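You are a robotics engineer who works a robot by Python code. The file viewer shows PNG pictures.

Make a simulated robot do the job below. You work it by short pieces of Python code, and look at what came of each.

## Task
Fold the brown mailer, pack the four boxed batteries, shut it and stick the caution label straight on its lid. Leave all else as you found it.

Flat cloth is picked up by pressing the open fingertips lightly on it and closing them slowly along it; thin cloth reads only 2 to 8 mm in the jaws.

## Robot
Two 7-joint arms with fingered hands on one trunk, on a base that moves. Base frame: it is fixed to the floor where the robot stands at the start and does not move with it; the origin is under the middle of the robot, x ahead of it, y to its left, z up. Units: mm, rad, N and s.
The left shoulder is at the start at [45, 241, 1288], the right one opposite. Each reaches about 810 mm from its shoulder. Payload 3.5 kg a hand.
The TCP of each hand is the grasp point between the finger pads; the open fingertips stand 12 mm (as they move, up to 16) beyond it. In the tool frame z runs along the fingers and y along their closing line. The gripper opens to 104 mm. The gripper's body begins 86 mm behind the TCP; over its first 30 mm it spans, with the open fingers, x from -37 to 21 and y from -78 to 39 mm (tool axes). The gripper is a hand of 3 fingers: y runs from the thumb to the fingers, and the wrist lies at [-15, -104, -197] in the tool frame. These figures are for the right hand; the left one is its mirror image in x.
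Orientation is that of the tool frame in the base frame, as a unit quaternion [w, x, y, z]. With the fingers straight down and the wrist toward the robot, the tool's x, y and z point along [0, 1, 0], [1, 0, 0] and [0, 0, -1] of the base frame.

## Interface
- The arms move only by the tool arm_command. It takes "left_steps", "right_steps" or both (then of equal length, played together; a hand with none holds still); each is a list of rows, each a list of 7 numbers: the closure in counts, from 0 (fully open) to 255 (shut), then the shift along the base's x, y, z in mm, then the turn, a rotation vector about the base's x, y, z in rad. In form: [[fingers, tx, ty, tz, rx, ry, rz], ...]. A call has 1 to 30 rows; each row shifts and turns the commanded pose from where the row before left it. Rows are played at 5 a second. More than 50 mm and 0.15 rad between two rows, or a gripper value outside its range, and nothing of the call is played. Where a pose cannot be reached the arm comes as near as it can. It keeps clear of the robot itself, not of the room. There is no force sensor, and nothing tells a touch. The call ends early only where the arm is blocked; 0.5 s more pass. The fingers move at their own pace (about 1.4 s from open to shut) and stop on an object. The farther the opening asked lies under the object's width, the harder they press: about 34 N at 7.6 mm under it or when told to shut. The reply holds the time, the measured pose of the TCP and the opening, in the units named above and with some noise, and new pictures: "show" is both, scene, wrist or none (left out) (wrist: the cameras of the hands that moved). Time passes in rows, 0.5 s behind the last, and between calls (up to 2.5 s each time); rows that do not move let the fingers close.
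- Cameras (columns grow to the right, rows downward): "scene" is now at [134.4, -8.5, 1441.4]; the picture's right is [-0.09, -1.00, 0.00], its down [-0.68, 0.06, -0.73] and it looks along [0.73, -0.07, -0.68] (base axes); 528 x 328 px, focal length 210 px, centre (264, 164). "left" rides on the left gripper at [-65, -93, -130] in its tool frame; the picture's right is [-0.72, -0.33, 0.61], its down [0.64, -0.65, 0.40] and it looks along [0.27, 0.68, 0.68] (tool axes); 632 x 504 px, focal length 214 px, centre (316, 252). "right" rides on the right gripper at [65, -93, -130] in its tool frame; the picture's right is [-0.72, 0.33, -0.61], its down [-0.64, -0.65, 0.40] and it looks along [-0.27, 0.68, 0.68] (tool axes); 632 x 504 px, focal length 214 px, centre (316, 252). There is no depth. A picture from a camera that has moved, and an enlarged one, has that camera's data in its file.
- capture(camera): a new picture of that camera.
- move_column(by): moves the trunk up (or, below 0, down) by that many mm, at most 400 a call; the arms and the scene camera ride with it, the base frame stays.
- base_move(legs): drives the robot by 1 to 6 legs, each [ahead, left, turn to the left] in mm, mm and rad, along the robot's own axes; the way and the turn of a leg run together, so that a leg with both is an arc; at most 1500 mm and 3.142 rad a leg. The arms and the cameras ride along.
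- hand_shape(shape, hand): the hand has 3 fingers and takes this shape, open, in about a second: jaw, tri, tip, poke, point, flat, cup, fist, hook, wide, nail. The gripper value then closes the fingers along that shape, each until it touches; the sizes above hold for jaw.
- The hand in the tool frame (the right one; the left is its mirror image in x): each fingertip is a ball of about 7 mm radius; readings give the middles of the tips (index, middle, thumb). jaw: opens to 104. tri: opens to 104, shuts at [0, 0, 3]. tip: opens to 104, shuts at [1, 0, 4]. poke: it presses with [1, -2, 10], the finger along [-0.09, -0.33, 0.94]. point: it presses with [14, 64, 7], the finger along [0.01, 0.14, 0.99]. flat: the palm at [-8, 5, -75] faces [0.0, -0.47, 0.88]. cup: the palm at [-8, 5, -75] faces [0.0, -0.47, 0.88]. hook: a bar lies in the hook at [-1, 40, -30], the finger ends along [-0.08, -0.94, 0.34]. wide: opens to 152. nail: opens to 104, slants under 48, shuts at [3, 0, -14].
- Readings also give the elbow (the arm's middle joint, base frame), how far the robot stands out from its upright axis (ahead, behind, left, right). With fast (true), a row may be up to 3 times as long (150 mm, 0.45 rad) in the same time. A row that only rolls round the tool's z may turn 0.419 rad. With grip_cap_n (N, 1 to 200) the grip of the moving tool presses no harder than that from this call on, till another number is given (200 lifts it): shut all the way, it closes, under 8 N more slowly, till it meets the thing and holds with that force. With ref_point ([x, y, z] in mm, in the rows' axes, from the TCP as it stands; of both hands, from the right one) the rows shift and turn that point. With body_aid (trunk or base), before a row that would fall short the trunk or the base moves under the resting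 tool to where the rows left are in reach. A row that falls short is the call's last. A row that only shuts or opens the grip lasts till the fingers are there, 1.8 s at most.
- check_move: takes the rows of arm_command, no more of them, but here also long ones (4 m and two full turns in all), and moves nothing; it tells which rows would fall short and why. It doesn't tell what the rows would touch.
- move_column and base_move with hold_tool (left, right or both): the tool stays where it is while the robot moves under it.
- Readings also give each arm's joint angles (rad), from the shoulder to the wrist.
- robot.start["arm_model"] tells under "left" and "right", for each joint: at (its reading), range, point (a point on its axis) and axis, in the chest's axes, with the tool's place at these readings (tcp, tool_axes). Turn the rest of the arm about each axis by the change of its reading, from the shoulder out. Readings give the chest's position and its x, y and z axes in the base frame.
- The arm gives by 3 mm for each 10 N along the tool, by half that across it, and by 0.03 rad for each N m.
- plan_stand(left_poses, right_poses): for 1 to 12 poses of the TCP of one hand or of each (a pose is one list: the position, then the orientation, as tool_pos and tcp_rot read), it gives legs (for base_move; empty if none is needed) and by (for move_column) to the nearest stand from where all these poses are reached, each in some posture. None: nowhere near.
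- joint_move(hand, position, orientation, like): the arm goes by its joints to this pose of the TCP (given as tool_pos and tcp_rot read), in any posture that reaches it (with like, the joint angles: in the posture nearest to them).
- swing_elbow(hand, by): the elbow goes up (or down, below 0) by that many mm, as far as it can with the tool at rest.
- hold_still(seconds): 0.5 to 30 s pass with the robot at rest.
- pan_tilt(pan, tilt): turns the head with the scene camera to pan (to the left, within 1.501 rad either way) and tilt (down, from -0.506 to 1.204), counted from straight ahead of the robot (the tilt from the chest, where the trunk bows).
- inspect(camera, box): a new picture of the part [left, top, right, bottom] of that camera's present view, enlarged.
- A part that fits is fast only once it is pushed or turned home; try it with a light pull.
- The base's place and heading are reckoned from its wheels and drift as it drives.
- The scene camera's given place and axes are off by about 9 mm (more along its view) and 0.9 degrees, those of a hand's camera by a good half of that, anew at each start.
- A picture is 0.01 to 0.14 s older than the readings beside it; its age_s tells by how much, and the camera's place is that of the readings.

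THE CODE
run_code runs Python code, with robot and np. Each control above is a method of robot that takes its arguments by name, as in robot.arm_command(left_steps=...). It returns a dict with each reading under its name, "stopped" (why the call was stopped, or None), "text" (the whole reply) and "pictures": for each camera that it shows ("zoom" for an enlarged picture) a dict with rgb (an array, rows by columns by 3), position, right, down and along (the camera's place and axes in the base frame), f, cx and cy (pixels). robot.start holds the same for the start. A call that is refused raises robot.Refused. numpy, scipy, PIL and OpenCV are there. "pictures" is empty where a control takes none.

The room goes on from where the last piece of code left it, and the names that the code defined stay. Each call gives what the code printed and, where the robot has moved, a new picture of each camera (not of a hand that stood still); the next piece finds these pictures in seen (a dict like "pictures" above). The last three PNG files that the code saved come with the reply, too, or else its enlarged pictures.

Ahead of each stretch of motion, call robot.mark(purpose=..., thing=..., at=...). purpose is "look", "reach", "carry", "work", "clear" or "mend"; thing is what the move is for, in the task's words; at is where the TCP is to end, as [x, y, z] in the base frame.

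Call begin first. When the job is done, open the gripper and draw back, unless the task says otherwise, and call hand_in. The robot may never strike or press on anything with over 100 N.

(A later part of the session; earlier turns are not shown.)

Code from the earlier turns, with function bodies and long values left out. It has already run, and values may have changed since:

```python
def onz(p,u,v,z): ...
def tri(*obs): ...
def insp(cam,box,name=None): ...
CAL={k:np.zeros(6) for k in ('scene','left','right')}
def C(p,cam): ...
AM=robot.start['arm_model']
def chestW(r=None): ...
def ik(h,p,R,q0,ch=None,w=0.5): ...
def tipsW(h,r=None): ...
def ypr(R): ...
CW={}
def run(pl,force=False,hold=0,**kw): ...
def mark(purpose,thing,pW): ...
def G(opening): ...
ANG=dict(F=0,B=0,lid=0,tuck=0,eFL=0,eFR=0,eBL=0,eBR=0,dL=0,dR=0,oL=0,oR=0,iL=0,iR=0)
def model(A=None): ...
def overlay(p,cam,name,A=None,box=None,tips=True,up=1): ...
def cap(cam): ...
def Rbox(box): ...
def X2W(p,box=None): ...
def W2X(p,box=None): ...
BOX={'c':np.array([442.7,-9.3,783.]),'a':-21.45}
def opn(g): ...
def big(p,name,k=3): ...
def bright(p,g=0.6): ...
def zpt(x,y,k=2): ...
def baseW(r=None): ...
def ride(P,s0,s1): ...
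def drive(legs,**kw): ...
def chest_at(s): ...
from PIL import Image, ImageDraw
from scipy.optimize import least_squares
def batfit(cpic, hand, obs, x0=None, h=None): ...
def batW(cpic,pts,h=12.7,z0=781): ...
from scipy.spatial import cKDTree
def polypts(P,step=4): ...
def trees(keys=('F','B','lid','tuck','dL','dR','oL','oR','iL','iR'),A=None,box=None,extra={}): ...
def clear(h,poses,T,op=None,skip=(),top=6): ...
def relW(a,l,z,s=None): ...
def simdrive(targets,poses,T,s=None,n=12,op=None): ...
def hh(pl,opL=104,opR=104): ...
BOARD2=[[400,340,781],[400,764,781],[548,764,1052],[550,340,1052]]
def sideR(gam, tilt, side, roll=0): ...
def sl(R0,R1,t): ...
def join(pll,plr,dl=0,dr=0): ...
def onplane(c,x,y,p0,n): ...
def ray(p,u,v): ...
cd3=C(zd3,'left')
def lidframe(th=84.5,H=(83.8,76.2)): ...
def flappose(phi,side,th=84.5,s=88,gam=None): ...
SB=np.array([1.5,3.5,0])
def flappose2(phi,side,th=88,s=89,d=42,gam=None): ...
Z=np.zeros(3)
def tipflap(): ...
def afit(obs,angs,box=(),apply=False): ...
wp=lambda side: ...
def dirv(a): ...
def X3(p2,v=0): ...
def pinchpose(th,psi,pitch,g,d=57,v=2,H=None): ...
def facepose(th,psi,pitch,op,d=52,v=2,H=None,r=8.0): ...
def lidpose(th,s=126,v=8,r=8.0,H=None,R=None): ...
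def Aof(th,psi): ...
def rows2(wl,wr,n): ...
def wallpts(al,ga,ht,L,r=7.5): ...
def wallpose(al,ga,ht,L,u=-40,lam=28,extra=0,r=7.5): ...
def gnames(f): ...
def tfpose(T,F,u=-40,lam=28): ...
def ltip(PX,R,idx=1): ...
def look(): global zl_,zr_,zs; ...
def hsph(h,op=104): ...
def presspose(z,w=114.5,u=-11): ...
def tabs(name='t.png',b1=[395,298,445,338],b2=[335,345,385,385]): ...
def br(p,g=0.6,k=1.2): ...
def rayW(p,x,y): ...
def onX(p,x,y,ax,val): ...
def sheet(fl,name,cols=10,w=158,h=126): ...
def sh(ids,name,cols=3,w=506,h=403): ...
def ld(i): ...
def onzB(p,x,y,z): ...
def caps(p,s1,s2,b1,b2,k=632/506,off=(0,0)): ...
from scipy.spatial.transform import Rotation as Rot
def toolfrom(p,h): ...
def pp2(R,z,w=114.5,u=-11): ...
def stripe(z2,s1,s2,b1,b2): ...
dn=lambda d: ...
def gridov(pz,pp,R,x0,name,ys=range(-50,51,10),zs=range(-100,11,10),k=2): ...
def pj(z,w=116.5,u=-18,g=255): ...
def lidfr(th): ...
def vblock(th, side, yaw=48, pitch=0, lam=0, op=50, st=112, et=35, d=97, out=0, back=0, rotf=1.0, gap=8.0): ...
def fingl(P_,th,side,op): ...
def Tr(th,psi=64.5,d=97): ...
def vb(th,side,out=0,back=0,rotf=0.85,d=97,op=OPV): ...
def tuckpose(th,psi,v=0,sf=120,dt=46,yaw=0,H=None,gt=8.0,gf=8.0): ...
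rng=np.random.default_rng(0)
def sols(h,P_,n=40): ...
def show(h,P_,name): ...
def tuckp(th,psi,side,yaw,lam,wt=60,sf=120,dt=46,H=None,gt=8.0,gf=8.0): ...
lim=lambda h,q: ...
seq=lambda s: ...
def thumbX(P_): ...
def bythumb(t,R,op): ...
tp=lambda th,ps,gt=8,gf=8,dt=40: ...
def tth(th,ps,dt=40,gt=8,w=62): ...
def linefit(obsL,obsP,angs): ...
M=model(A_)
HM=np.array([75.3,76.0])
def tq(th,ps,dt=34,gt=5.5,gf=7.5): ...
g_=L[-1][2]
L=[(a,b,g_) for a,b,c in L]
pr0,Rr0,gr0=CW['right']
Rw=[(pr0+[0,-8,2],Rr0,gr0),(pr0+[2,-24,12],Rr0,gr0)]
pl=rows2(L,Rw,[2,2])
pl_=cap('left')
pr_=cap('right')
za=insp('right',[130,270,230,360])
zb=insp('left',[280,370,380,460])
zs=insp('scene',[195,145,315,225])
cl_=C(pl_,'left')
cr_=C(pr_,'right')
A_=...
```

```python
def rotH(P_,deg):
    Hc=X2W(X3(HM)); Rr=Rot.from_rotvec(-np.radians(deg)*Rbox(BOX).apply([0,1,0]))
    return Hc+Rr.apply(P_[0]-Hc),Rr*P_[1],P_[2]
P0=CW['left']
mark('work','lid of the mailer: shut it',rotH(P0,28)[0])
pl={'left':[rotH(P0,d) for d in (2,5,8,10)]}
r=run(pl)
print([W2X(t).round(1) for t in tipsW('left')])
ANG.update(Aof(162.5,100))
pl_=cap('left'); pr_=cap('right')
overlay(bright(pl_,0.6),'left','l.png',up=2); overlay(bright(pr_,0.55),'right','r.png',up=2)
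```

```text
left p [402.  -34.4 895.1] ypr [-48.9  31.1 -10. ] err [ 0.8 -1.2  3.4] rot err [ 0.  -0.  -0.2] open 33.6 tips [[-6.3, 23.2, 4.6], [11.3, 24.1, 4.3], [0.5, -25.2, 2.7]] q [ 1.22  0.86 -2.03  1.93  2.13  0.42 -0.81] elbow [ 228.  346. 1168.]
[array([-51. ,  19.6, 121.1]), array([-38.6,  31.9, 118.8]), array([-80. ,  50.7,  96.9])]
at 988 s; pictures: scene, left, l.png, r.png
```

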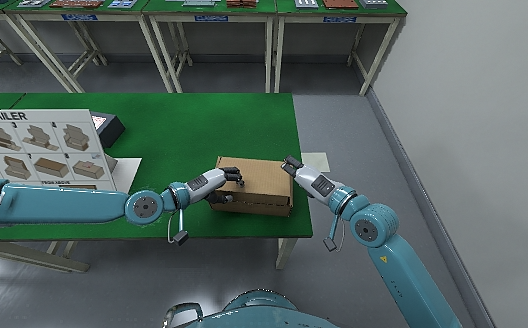

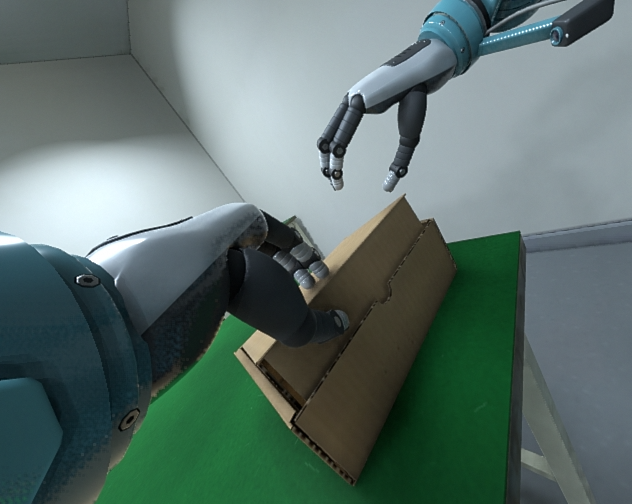

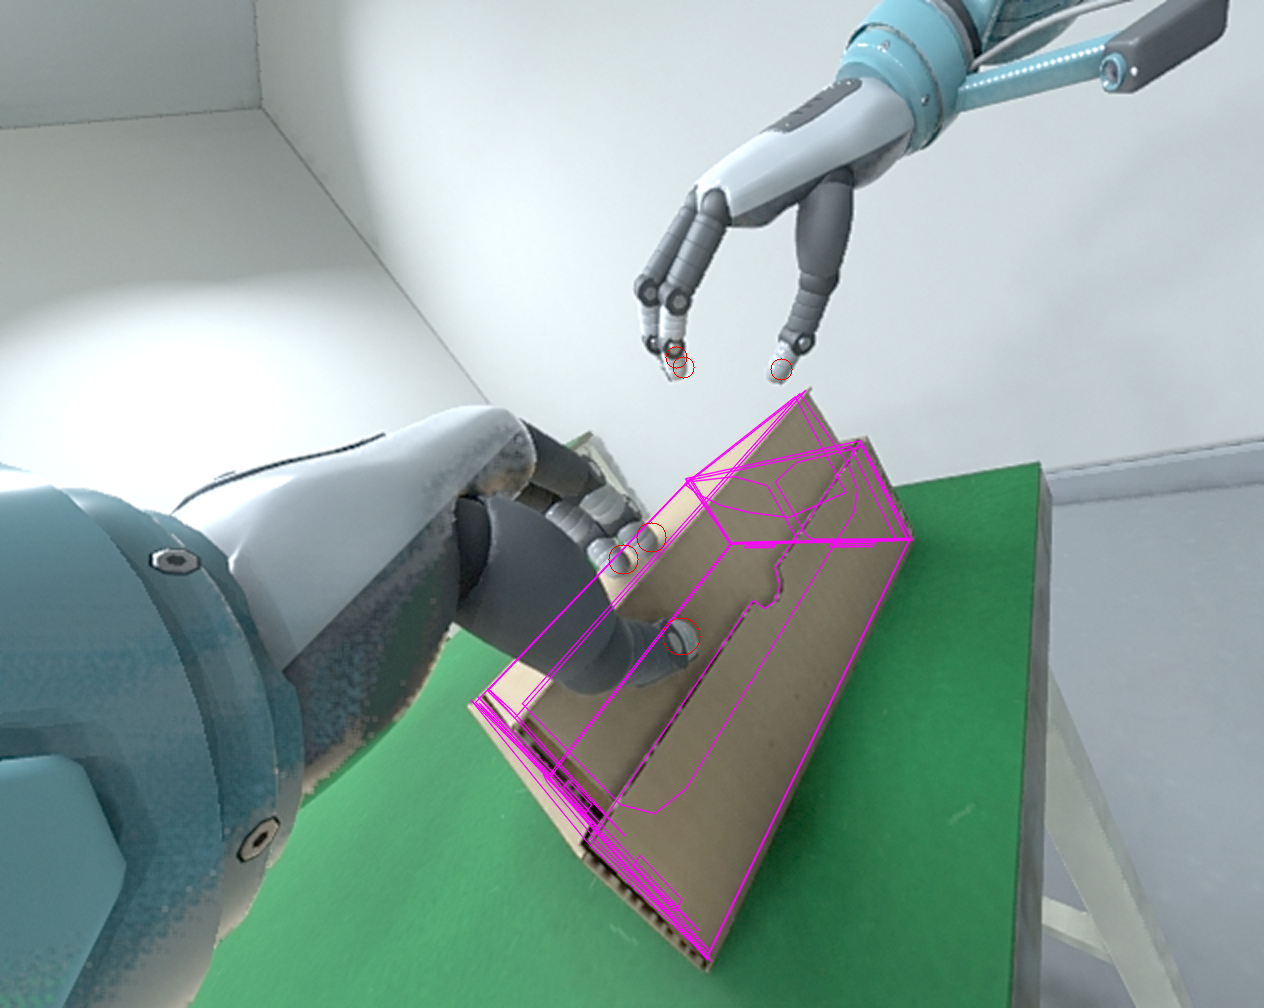

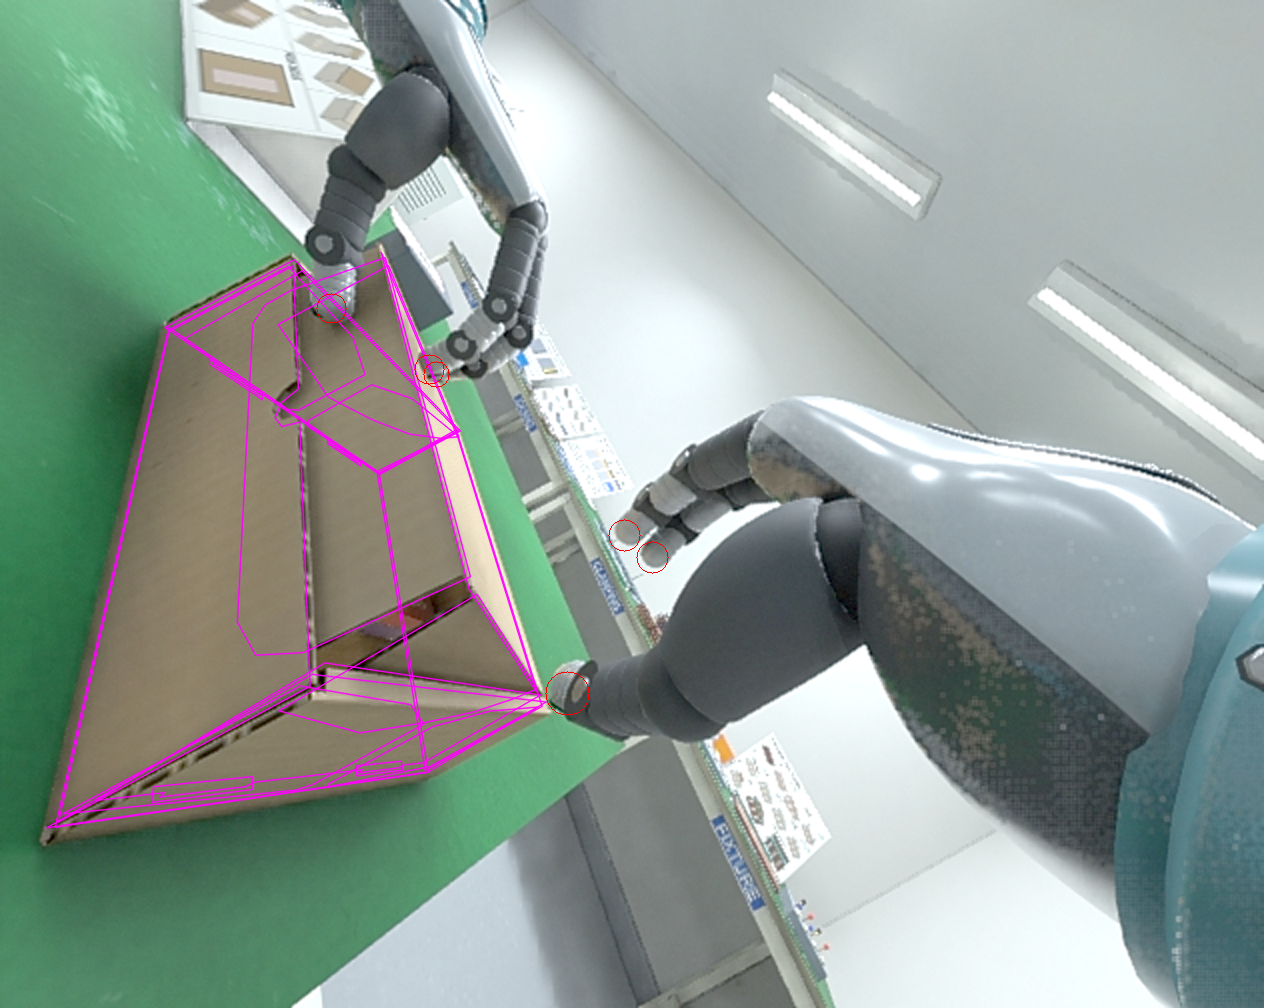

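```python
p0,R_,g0=CW['left']; yv_=R_.apply([0,1,0]); g1=G(58)
fing=lambda op:R_.apply([-6,op/2+7,4])
F0=p0+fing(33.6); Hc=X2W(X3(HM))
def fpose(deg,dz=0,op=58): 
    Rr=Rot.from_rotvec(-np.radians(deg)*Rbox(BOX).apply([0,1,0])); return Hc+Rr.apply(F0-Hc)+[0,0,dz]-fing(op),R_,g1
rowsL=[(fpose(0,0,45)[0],R_,g1),fpose(0.5),fpose(3),fpose(7),fpose(11),fpose(14.5),fpose(16.5),fpose(17.5,-1)]
print([W2X(a[0]+fing(58)).round(1) for a in rowsL[-2:]],thumbX(rowsL[-1]).round(0))
print(clear('left',rowsL[1:],trees(keys=('F',)),top=2))
r=run({'left':rowsL},hold=2)
print([W2X(t).round(1) for t in tipsW('left')])
ANG.update(Aof(180,90)); ANG['dL']=ANG['dR']=89
pl_=cap('left'); pr_=cap('right')
overlay(bright(pl_,0.6),'left','l.png',up=2); overlay(bright(pr_,0.55),'right','r.png',up=2)
```

```text
[array([-58.2,  21. ,  80.7]), array([-58.3,  21. ,  77.4])] [-105.   64.   41.]
[(10.8, 6, ('tipI', 'F')), (14.8, 0, ('tipT', 'F'))]
left p [386.6 -27.3 849.6] ypr [-49.1  31.9  -9.7] err [-0.  -1.9  5.2] rot err [-0.4 -0.7 -0.2] open 60.0 tips [[-5.8, 36.3, 4.3], [11.4, 39.2, 4.4], [-0.3, -36.7, 2.7]] q [ 1.06  0.83 -1.97  1.82  1.86  0.44 -0.64] elbow [ 215.  341. 1138.]
[array([-58. ,  18.9,  82.9]), array([-44.3,  29.7,  81.4]), array([-104.1,   61.6,   45.3])]
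at 990 s; pictures: scene, left, l.png, r.png
```

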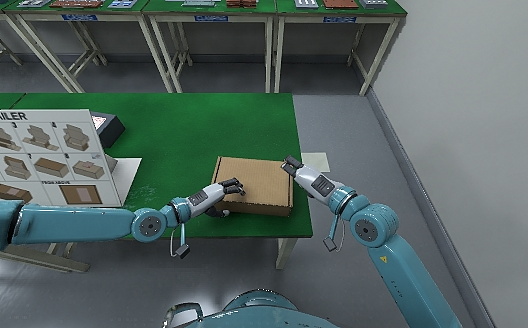

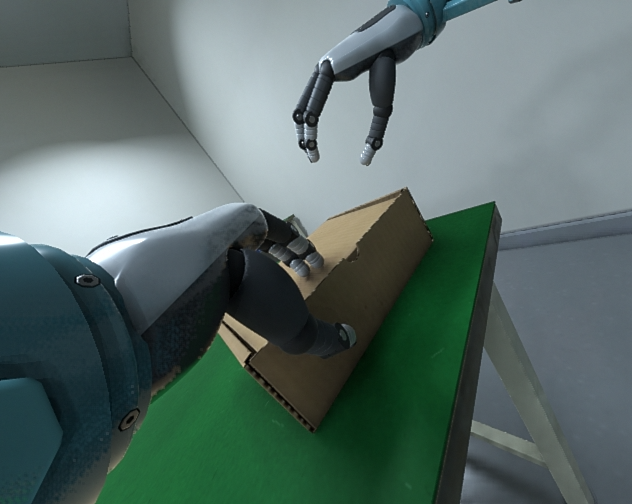

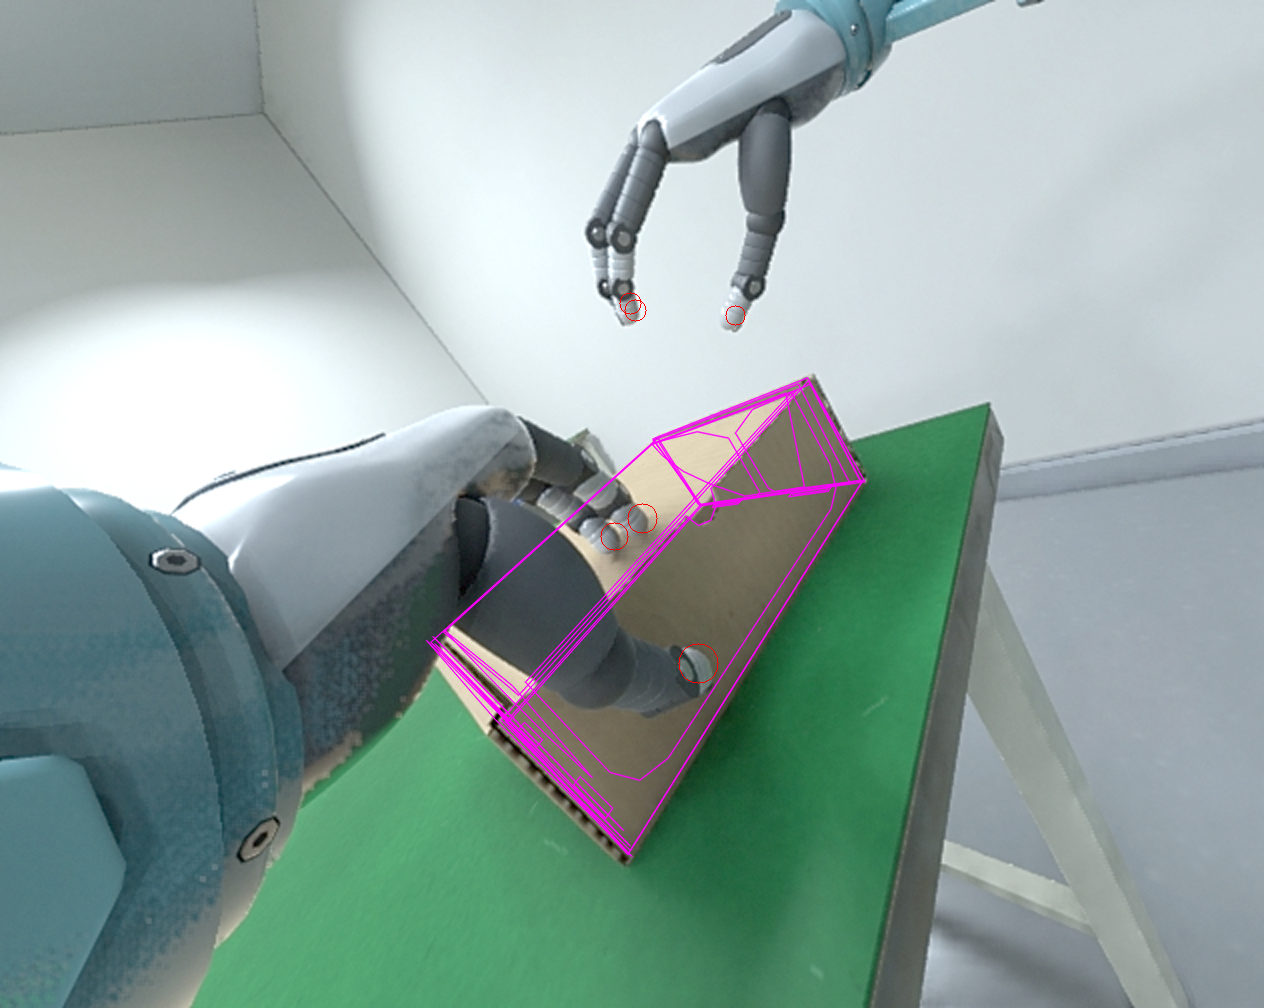

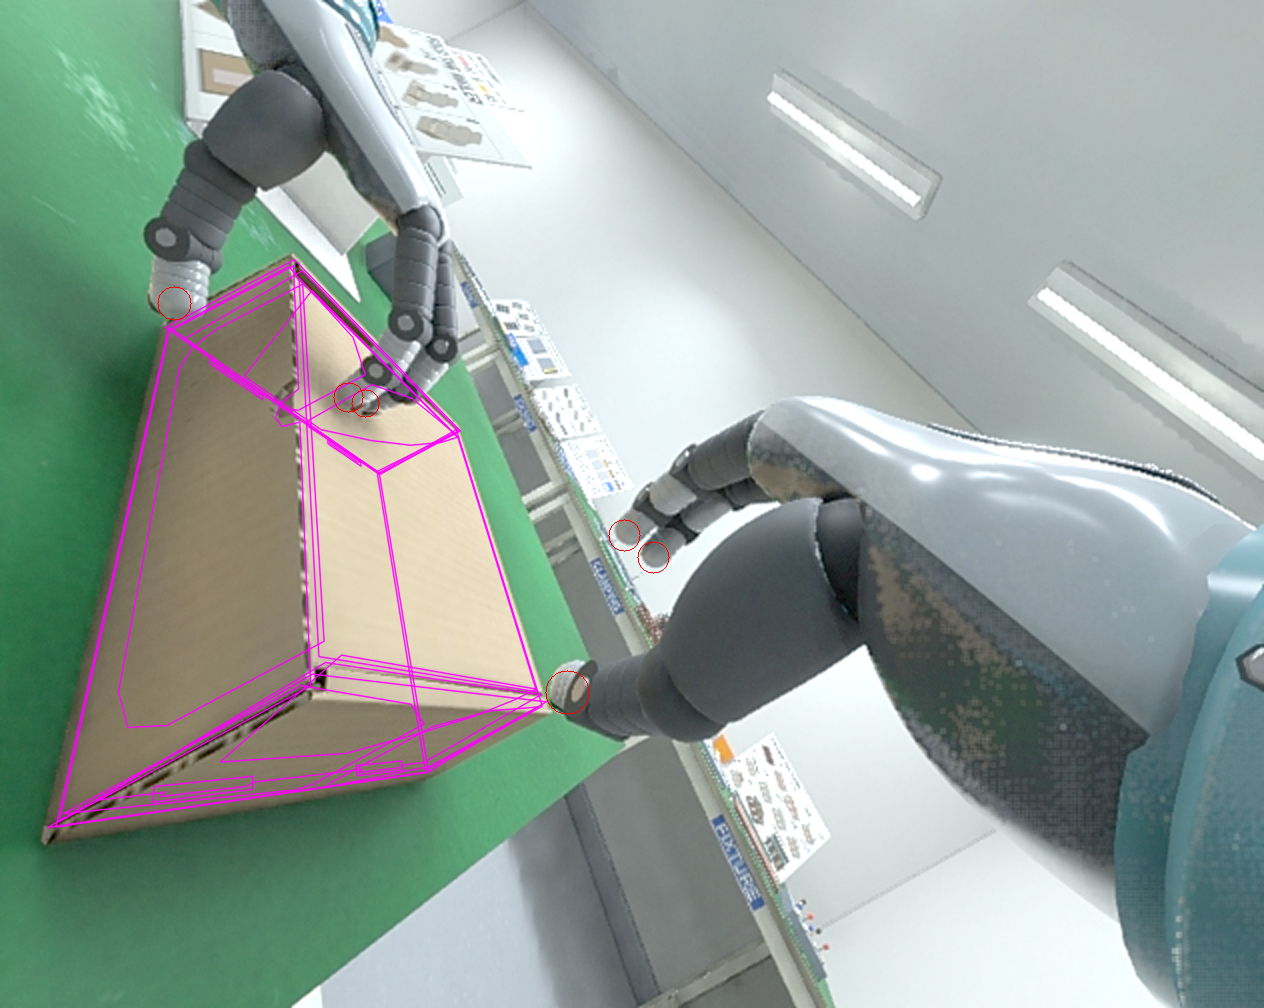

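```python
za=insp('right',[135,300,215,360]); 
p0,R_,g0=CW['left']
mark('clear','lid of the mailer',p0+[-6,4,36])
r=run({'left':[(p0+[0,0,4],R_,g0),(p0+[0,0,10],R_,g0),(p0+[-2,1,22],R_,g0),(p0+[-6,4,36],R_,g0)]},hold=2)
zb=insp('right',[135,300,215,360]); zc=insp('right',[125,115,205,175]); zd=insp('scene',[200,145,310,225])
Image.fromarray(np.vstack([np.hstack([br(za,0.6,1),br(zb,0.6,1)]),np.hstack([br(zc,0.6,1),np.asarray(Image.fromarray(br(zd,0.7,1)).resize((632,504)))])])).save('t.png')
```

```text
left p [381.8 -23.6 881.9] ypr [-48.9  31.1 -10. ] err [ 1.2 -2.2  1.5] rot err [ 0.  -0.  -0.2] open 57.4 tips [[-5.8, 36.3, 4.3], [10.6, 35.7, 4.1], [-0.3, -36.7, 2.7]] q [ 1.14  0.9  -2.    1.96  2.05  0.43 -0.8 ] elbow [ 208.  358. 1159.]
at 991 s; pictures: scene, left, t.png
```

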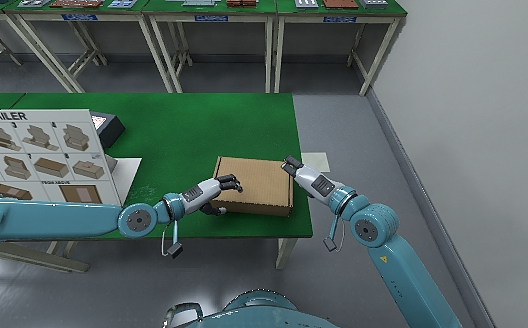

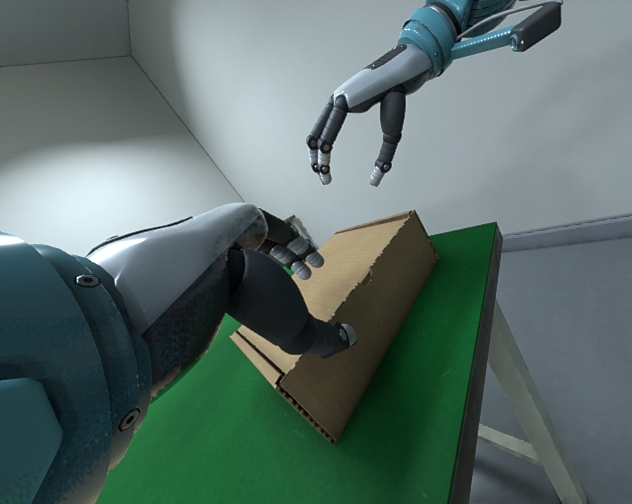

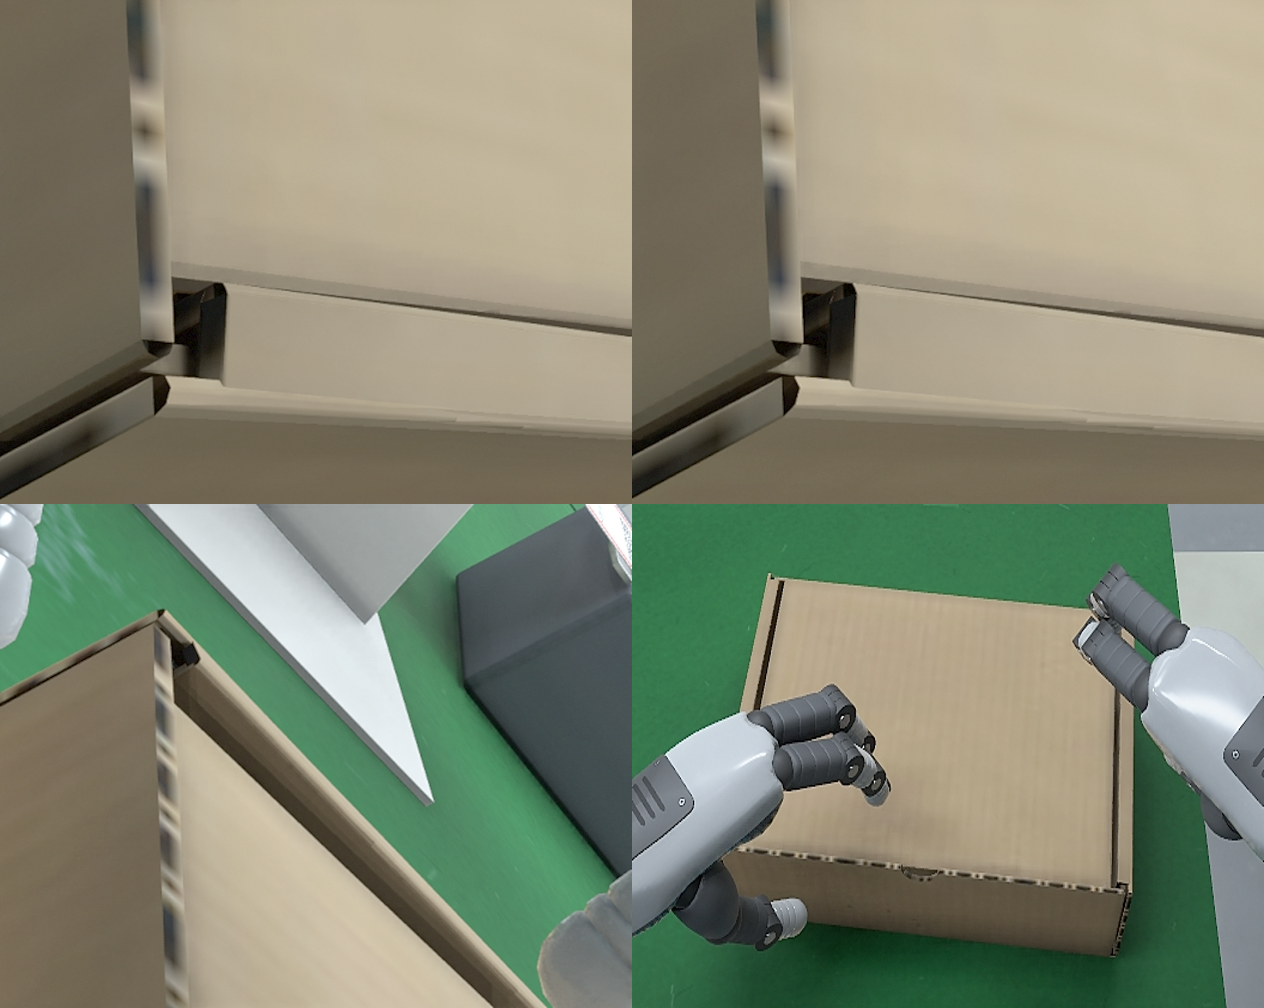

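```python
za=insp('left',[255,360,305,400]); zb=insp('left',[220,318,270,358])
Image.fromarray(np.hstack([br(za,0.55,1.1),br(zb,0.55,1.1)])).save('t.png')
zc=insp('scene',[60,95,160,165]); big(bright(zc,0.7),'zs.png',2)
zd=insp('right',[170,100,240,170]); big(bright(zd,0.7),'zr.png',2)
```

```text
at 991 s; pictures: t.png, zs.png, zr.png
```

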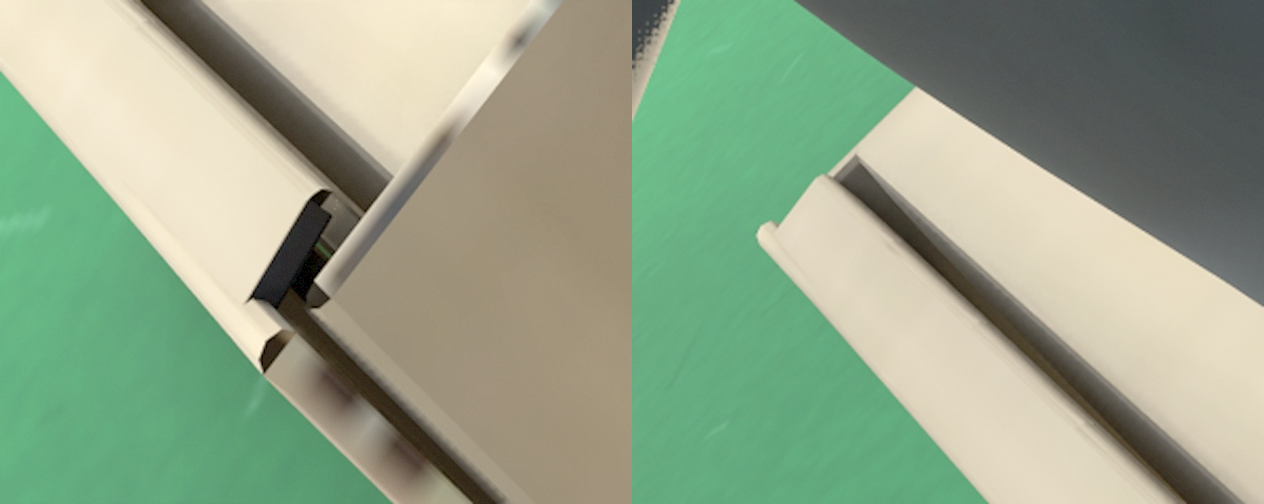

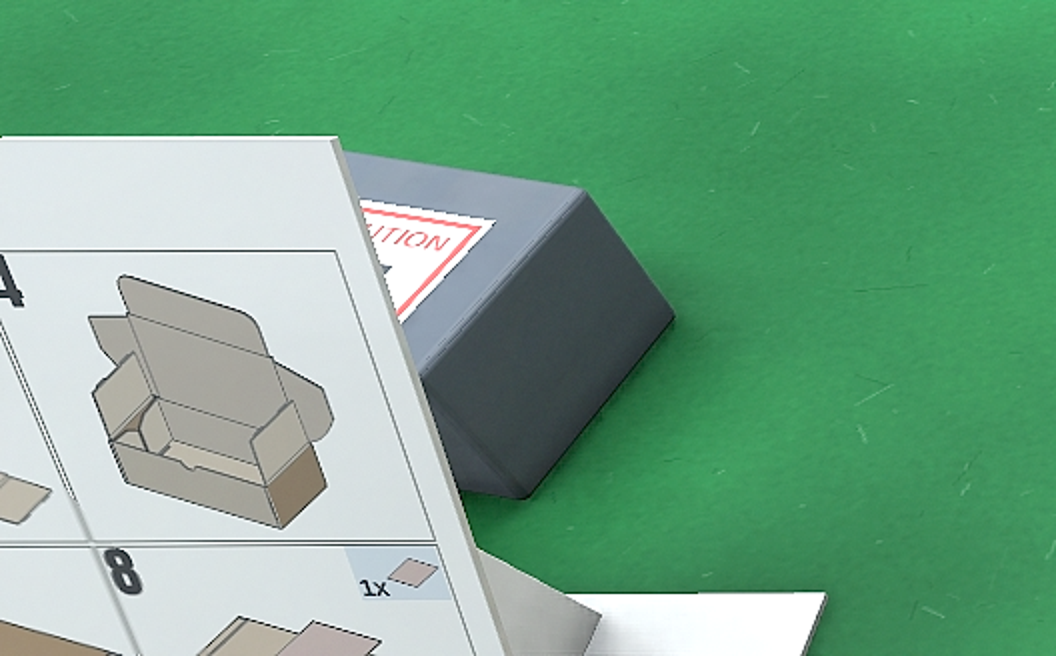

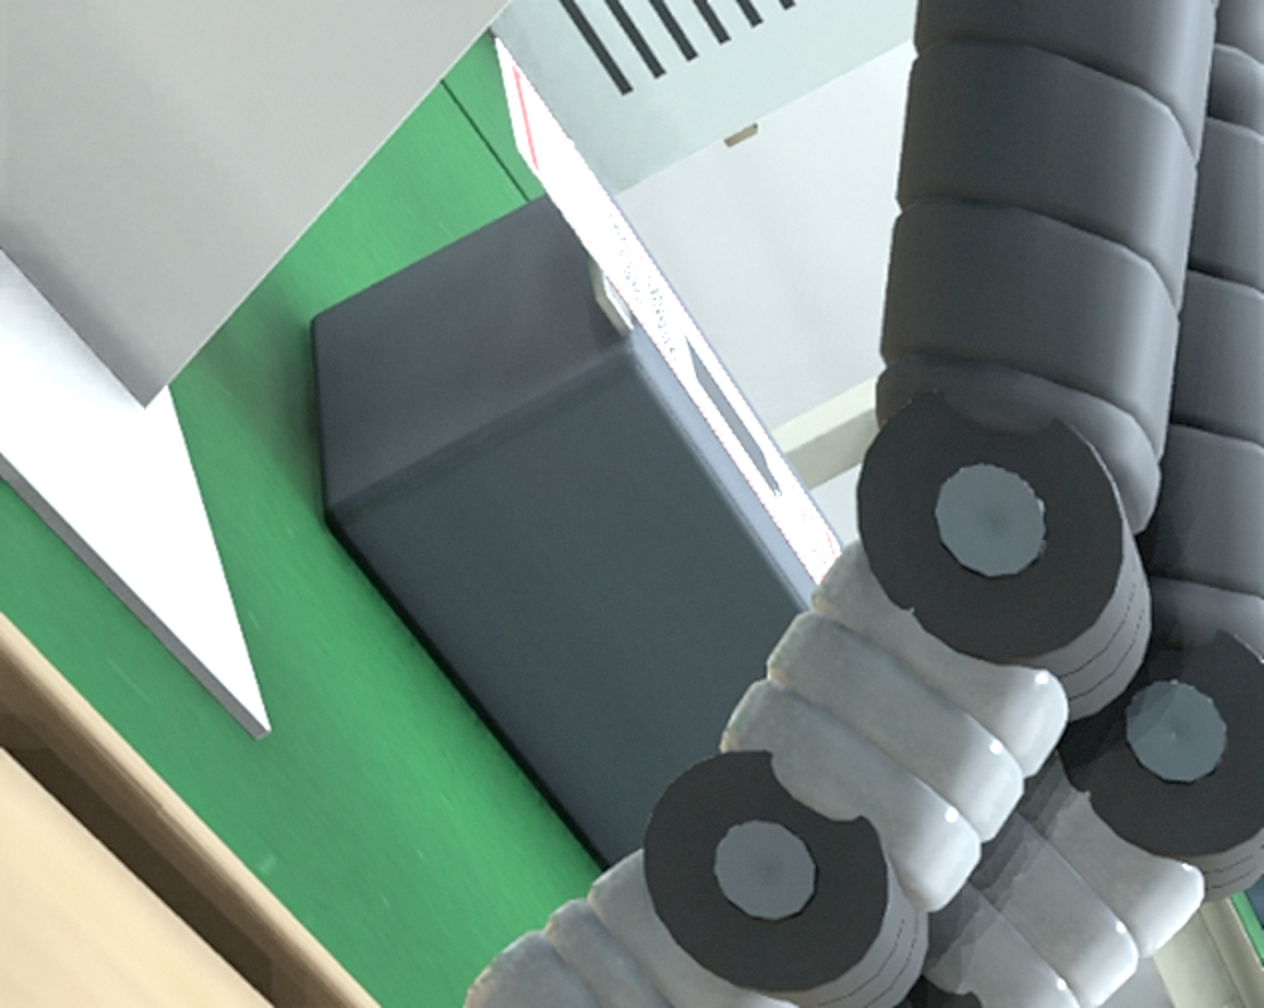

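```python
for n,(x,y) in dict(out=(250,298),inn=(308,200)).items(): print(n,onX(za,x,y,0,-72).round(1))
for n,(x,y) in dict(out=(779-632,227),inn=(817-632,179)).items(): print(n,onX(zb,x,y,0,72).round(1))
sh([805,944,901,783,804,784],'sh1.png',3,632,504); sh([881,889,882],'sh2.png',3,632,504)
print(BOARD2)
print(CAL)
```

```text
out [-72.  113.   71.1]
inn [-72.  107.3  72.1]
out [ 72.  112.2  73.4]
inn [ 72.  106.7  74.2]
[[400, 340, 781], [400, 764, 781], [548, 764, 1052], [550, 340, 1052]]
{'scene': array([ -0.129, -15.954,   4.283,  -0.007,   0.013,  -0.004]), 'left': array([-10.107,  -1.737,  -7.691,  -0.009,   0.006,  -0.   ]), 'right': array([ 4.132, -4.374,  8.148,  0.003,  0.006, -0.006])}
at 991 s; pictures: sh1.png, sh2.png
```

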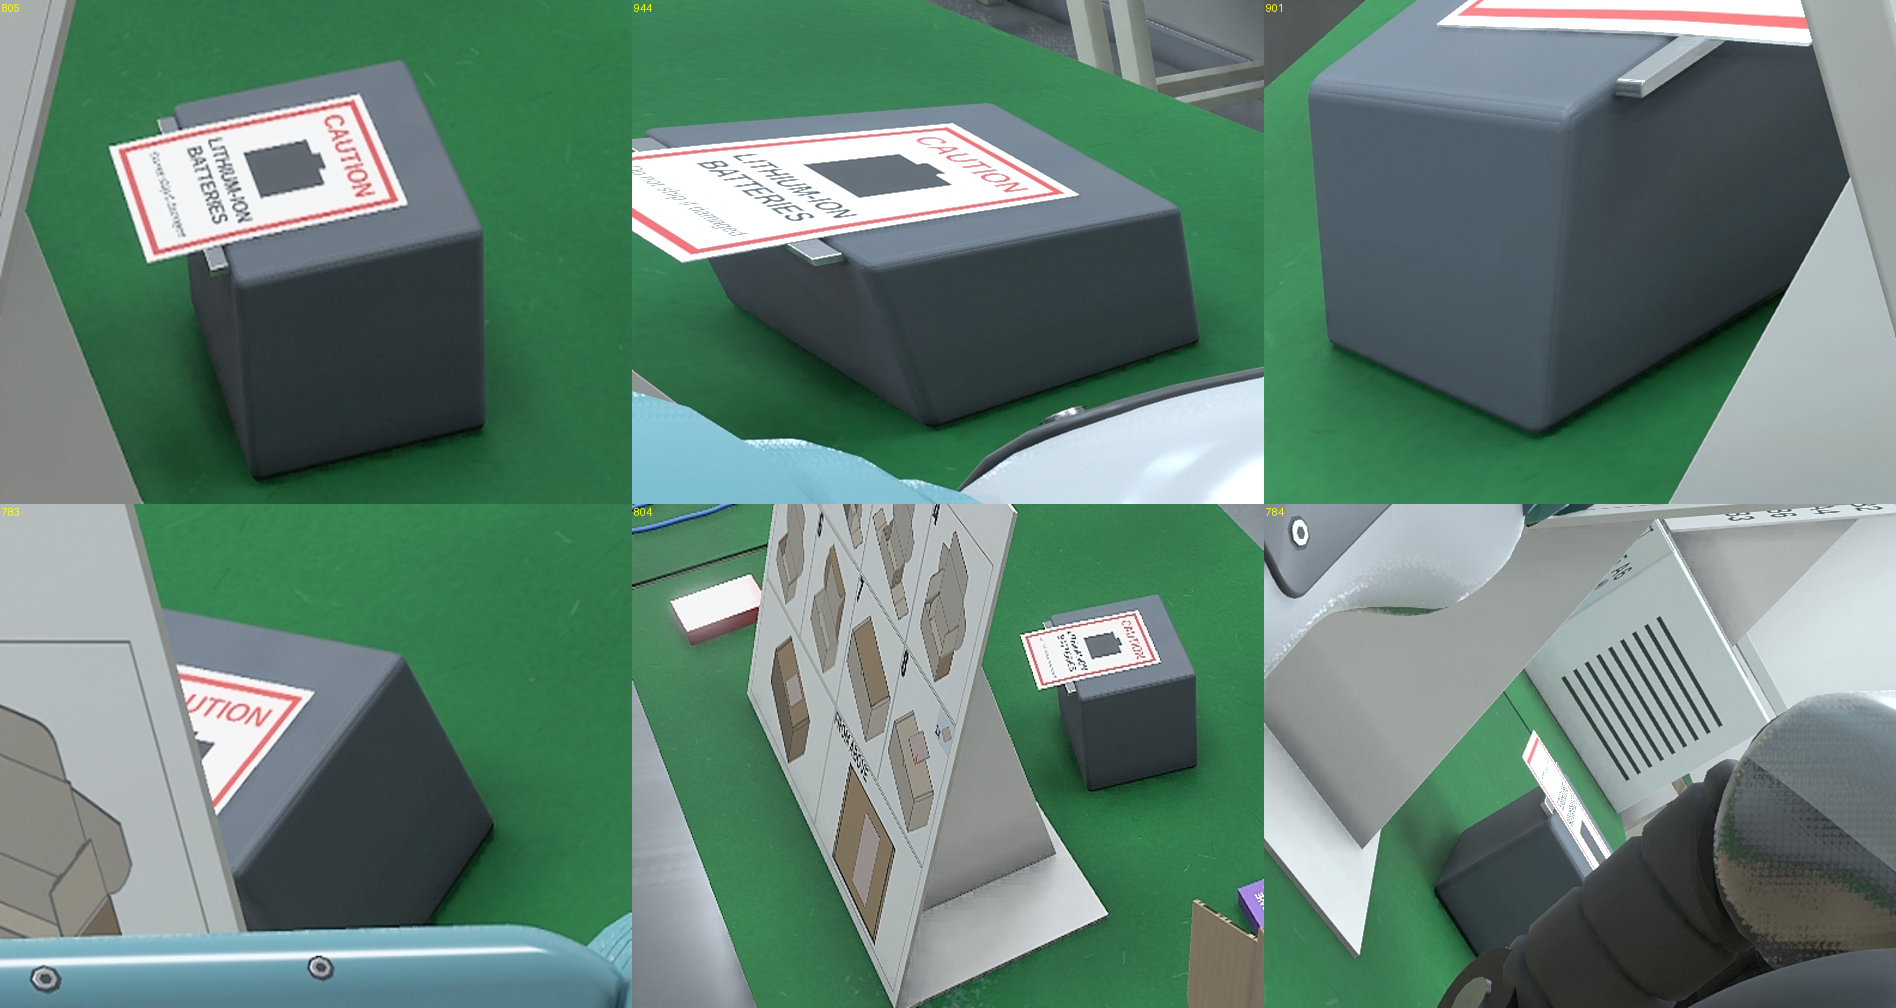

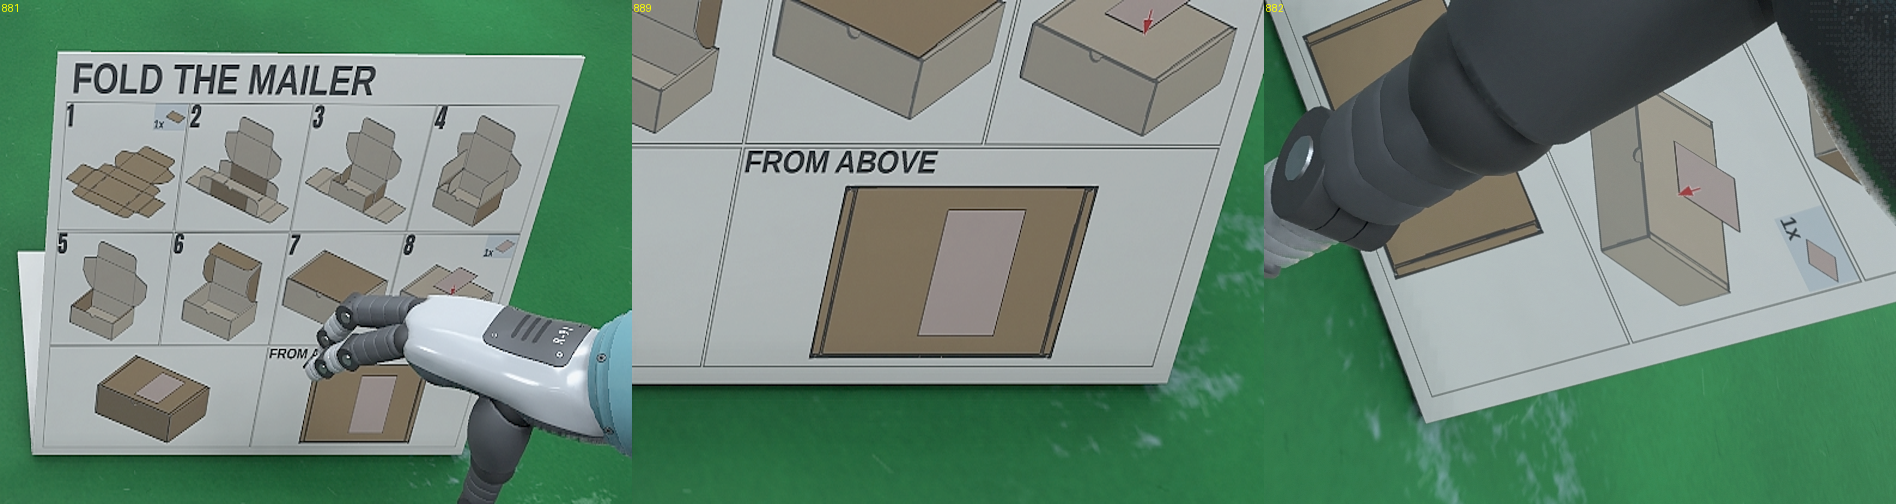

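```python
cR=C(zd,'right'); cS=C(zc,'scene'); cL=cd3
def P2(c,x,y): return (c,)+tuple(zpt(x,y))
cS2=dict(cS); cS2['position']=cS['position']-np.array(SB)
print('label near-right',tri(P2(cR,520,152),P2(cL,103,524)))
print('label far-right',tri(P2(cS2,497,221),P2(cL,893,390)))
print('block top near-right',tri(P2(cR,638,355),P2(cL,475,535)),tri(P2(cR,638,355),P2(cS2,422,377),P2(cL,475,535)))
print('block top far-right',tri(P2(cS2,585,189),P2(cL,1097,418)))
print('block bottom near-right',tri(P2(cR,333,517),P2(cS2,527,499),P2(cL,600,853)))
for n,c,xy in (('bNR',cR,(333,517)),('bNR',cS2,(527,499)),('bNR',cL,(600,853)),('bFR',cS2,(675,317)),('bFR',cL,(1134,680)),('bNL',cR,(312,322)),('footR',cR,(268,738)),('footR',cS2,(827,593)),('strut',cR,(146,406)),('strut',cS2,(601,616))):
    print(n,onz(c,*zpt(*xy),781 if n[0]=='b' else 784).round(0))
for n,c,xy in (('lNR',cL,(103,524)),('lFR',cL,(893,390)),('lFL',cL,(641,247)),('lFR',cS2,(497,221)),('lNR',cR,(520,152)),('lNL',cR,(497,37))):
    print(n,[onz(c,*zpt(*xy),z_).round(0) for z_ in (855,858,861)])
print('board top right',tri(P2(cS2,337,137),(C(pr_,'right'),)+tuple(zpt(529,166))))
```

```text
label near-right (array([609.128, 488.191, 856.797]), [1.7, 1.7])
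label far-right (array([741.506, 492.718, 840.226]), [2.6, 2.6])
block top near-right (array([636.34 , 460.833, 856.016]), [1.7, 1.7]) (array([640.61 , 467.244, 854.718]), [1.1, 2.5, 3.5])
block top far-right (array([774.927, 475.978, 829.128]), [1.7, 1.7])
block bottom near-right (array([640.163, 467.879, 784.199]), [2.0, 2.2, 3.3])
bNR [650. 483. 781.]
bNR [645. 474. 781.]
bNR [638. 468. 781.]
bFR [748. 452. 781.]
bFR [741. 446. 781.]
bNL [669. 589. 781.]
footR [595. 331. 784.]
footR [595. 334. 784.]
strut [586. 418. 784.]
strut [583. 418. 784.]
lNR [array([609., 492., 855.]), array([607., 487., 858.]), array([604., 482., 861.])]
lFR [array([718., 469., 855.]), array([714., 465., 858.]), array([710., 460., 861.])]
lFL [array([733., 541., 855.]), array([729., 536., 858.]), array([725., 530., 861.])]
lFR [array([729., 477., 855.]), array([726., 474., 858.]), array([722., 471., 861.])]
lNR [array([617., 501., 855.]), array([607., 480., 858.]), array([597., 458., 861.])]
lNL [array([632., 576., 855.]), array([622., 553., 858.]), array([611., 529., 861.])]
board top right (array([ 554.216,  336.275, 1044.694]), [2.7, 2.7])
at 991 s; pictures: none, as the robot has not moved
```

```python
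a=np.array(AM['right']['axis']); Mt=np.array(AM['right']['tool_axes']); print('q7 axis in tool',Mt@a[6], Mt.T@a[6])
LAB=dict(c=np.array([618.5,527.,856.5]),a=-10.5)   # middle of free end, yaw of long axis
def Lx(s,t,z=0,L=None):
    L=L or LAB; a=np.radians(L['a']); return L['c']+s*np.array([np.cos(a),np.sin(a),0])+t*np.array([-np.sin(a),np.cos(a),0])+[0,0,z]
def Rside(yaw,roll=0,dip=0):
    # thumb on top; tool z along the label's short axis (to the left); roll lifts the near end
    R=Rot.from_matrix(np.array([[1,0,0],[0,0,-1],[0,1,0]],float).T)
    return Rot.from_euler('z',yaw,degrees=True)*Rot.from_euler('y',roll,degrees=True)*Rot.from_euler('x',-dip,degrees=True)*R
Rk=Rside(LAB['a']); print(Rk.apply([0,0,1]),Rk.apply([0,1,0]),Rk.apply([1,0,0]))
Pk=Lx(14,-25,0)-Rk.apply([0,-1,3.5]); print(Pk)
OBS={'board':cKDTree(polypts([[400,334,781],[400,764,781],[554,764,1050],[554,334,1050]],6)),'foot':cKDTree(polypts([[400,332,785],[400,764,785],[596,764,785],[596,332,785]],6)),
     'strut':cKDTree(polypts([[405,418,785],[587,418,785],[530,418,1005]],5))}
def boxpts(L=None):
    c=[Lx(34.5,-57,0,L),Lx(34.5,57,0,L),Lx(142,57,0,L),Lx(142,-57,0,L)]; P=[polypts([x-[0,0,1] for x in c],4)]
    for i in range(4): a,b=c[i],c[(i+1)%4]; P.append(polypts([a-[0,0,1],b-[0,0,1],b-[0,0,75],a-[0,0,75]],4))
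    return cKDTree(np.vstack(P))
OBS['disp']=boxpts()
print(clear('right',[(Pk,Rk,0)],OBS,op=24,top=8))
s0=baseW(); c0,A0=chestW()
def chest_at(s,dz=0):
    Rz=Rot.from_euler('z',s[2]-s0[2]).as_matrix(); return ride(c0,s0,s)+[0,0,dz],Rz@A0
for s in ((60,200,40),(20,150,55),(80,260,25),(90,380,0),(40,120,60),(90,180,35)):
    sr=(s[0],s[1],np.radians(s[2])); ch=chest_at(sr); out=[]
    lo,hi=np.array(AM['right']['range']).T
    for i in range(40):
        q,e,pts=ik('right',Pk,Rk,lo+(hi-lo)*rng.random(7),ch=ch,w=0.02)
        if e<0.5 and q[0]<2.2 and q[1]<1.5 and q[1]>0 and q[5]>0: out.append((q,pts[3],pts[0]))
    out.sort(key=lambda o:o[1][2]); print(s,len(out))
    for q,e,sh_ in out[::max(1,len(out)//3)]: print('   ',q.round(2),'elbow',e.round(0),'sh',sh_.round(0))
```

```text
q7 axis in tool [-0.     0.602  0.799] [-0.054  0.657  0.752]
[0.182 0.983 0.   ] [ 0.  0. -1.] [ 0.983 -0.182  0.   ]
[627.072 496.426 855.5  ]
[(5.3, 0, ('f1', 'disp')), (7.6, 0, ('tipI', 'disp')), (9.1, 0, ('palm', 'strut')), (11.6, 0, ('knuckle', 'strut')), (18.1, 0, ('f2', 'disp')), (20.5, 0, ('wrist', 'board')), (21.0, 0, ('t1', 'disp')), (21.1, 0, ('tipT', 'disp'))]
(60, 200, 40) 7
    [ 0.53  0.32 -0.51  1.16 -2.13  0.63 -0.68] elbow [ 419.   81. 1019.] sh [ 209.  100. 1270.]
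    [ 0.78  0.54 -1.14  1.16 -1.92  0.32 -0.35] elbow [ 479.   67. 1070.] sh [ 209.  100. 1270.]
    [ 1.12  0.57 -1.8   1.16 -2.86  0.04  1.06] elbow [ 517.   90. 1129.] sh [ 209.  100. 1270.]
    [ 1.15  0.56 -1.84  1.16  2.86  0.04  1.65] elbow [ 519.   93. 1133.] sh [ 209.  100. 1270.]
(20, 150, 55) 11
    [ 0.48  0.53 -0.43  1.14 -2.01  0.53 -0.62] elbow [ 435.   76. 1035.] sh [ 190.   92. 1270.]
    [ 0.57  0.65 -0.72  1.14 -1.9   0.39 -0.49] elbow [ 461.   70. 1058.] sh [ 190.   92. 1270.]
    [ 0.73  0.75 -1.09  1.14 -1.79  0.23 -0.34] elbow [ 487.   74. 1089.] sh [ 190.   92. 1270.]
    [ 0.95  0.79 -1.51  1.14 -1.81  0.05 -0.06] elbow [ 507.   88. 1122.] sh [ 190.   92. 1270.]
(80, 260, 25) 19
    [ 0.58  0.15 -0.57  1.09 -2.1   0.72 -0.87] elbow [ 388.  106. 1017.] sh [ 198.  124. 1270.]
    [ 1.06  0.38 -1.66  1.09 -1.34  0.17 -0.68] elbow [ 480.   87. 1106.] sh [ 198.  124. 1270.]
    [ 1.21  0.35 -1.96  1.09  0.09  0.06 -1.87] elbow [ 495.  102. 1135.] sh [ 198.  124. 1270.]
    [ 1.27  0.32 -2.1   1.09  0.99  0.1  -2.66] elbow [ 499.  112. 1147.] sh [ 198.  124. 1270.]
(90, 380, 0) 4
    [ 0.83  0.01 -1.01  0.76 -1.57  0.75 -1.27] elbow [ 357.  163. 1061.] sh [ 140.  207. 1270.]
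    [ 0.9   0.04 -1.22  0.76 -1.35  0.66 -1.29] elbow [ 369.  155. 1072.] sh [ 140.  207. 1270.]
    [ 1.2   0.03 -2.03  0.76 -0.18  0.44 -1.73] elbow [ 406.  158. 1126.] sh [ 140.  207. 1270.]
    [ 1.23  0.01 -2.12  0.76 -0.01  0.43 -1.82] elbow [ 409.  162. 1133.] sh [ 140.  207. 1270.]
(40, 120, 60) 14
    [ 0.41  0.04  0.42  1.23 -2.49  0.93 -1.01] elbow [355. 138. 994.] sh [ 215.   77. 1270.]
    [ 0.46  0.64 -0.56  1.23 -2.13  0.43 -0.31] elbow [ 476.   59. 1046.] sh [ 215.   77. 1270.]
    [ 0.72  0.82 -1.13  1.23 -2.29  0.19  0.25] elbow [ 519.   67. 1096.] sh [ 215.   77. 1270.]
    [ 1.    0.85 -1.63  1.23  2.86  0.11  1.67] elbow [ 540.   90. 1135.] sh [ 215.   77. 1270.]
(90, 180, 35) 8
    [ 0.53  0.07 -0.36  1.09 -2.33  0.72 -0.78] elbow [ 401.   93. 1010.] sh [ 230.   67. 1270.]
    [ 0.68  0.28 -0.85  1.09 -2.13  0.49 -0.48] elbow [ 454.   65. 1037.] sh [ 230.   67. 1270.]
    [ 1.05  0.4  -1.65  1.09 -2.17  0.14  0.23] elbow [ 515.   74. 1106.] sh [ 230.   67. 1270.]
    [ 1.23  0.36 -2.01  1.09  2.5   0.09  2.14] elbow [ 529.   96. 1140.] sh [ 230.   67. 1270.]
at 991 s; pictures: none, as the robot has not moved
```

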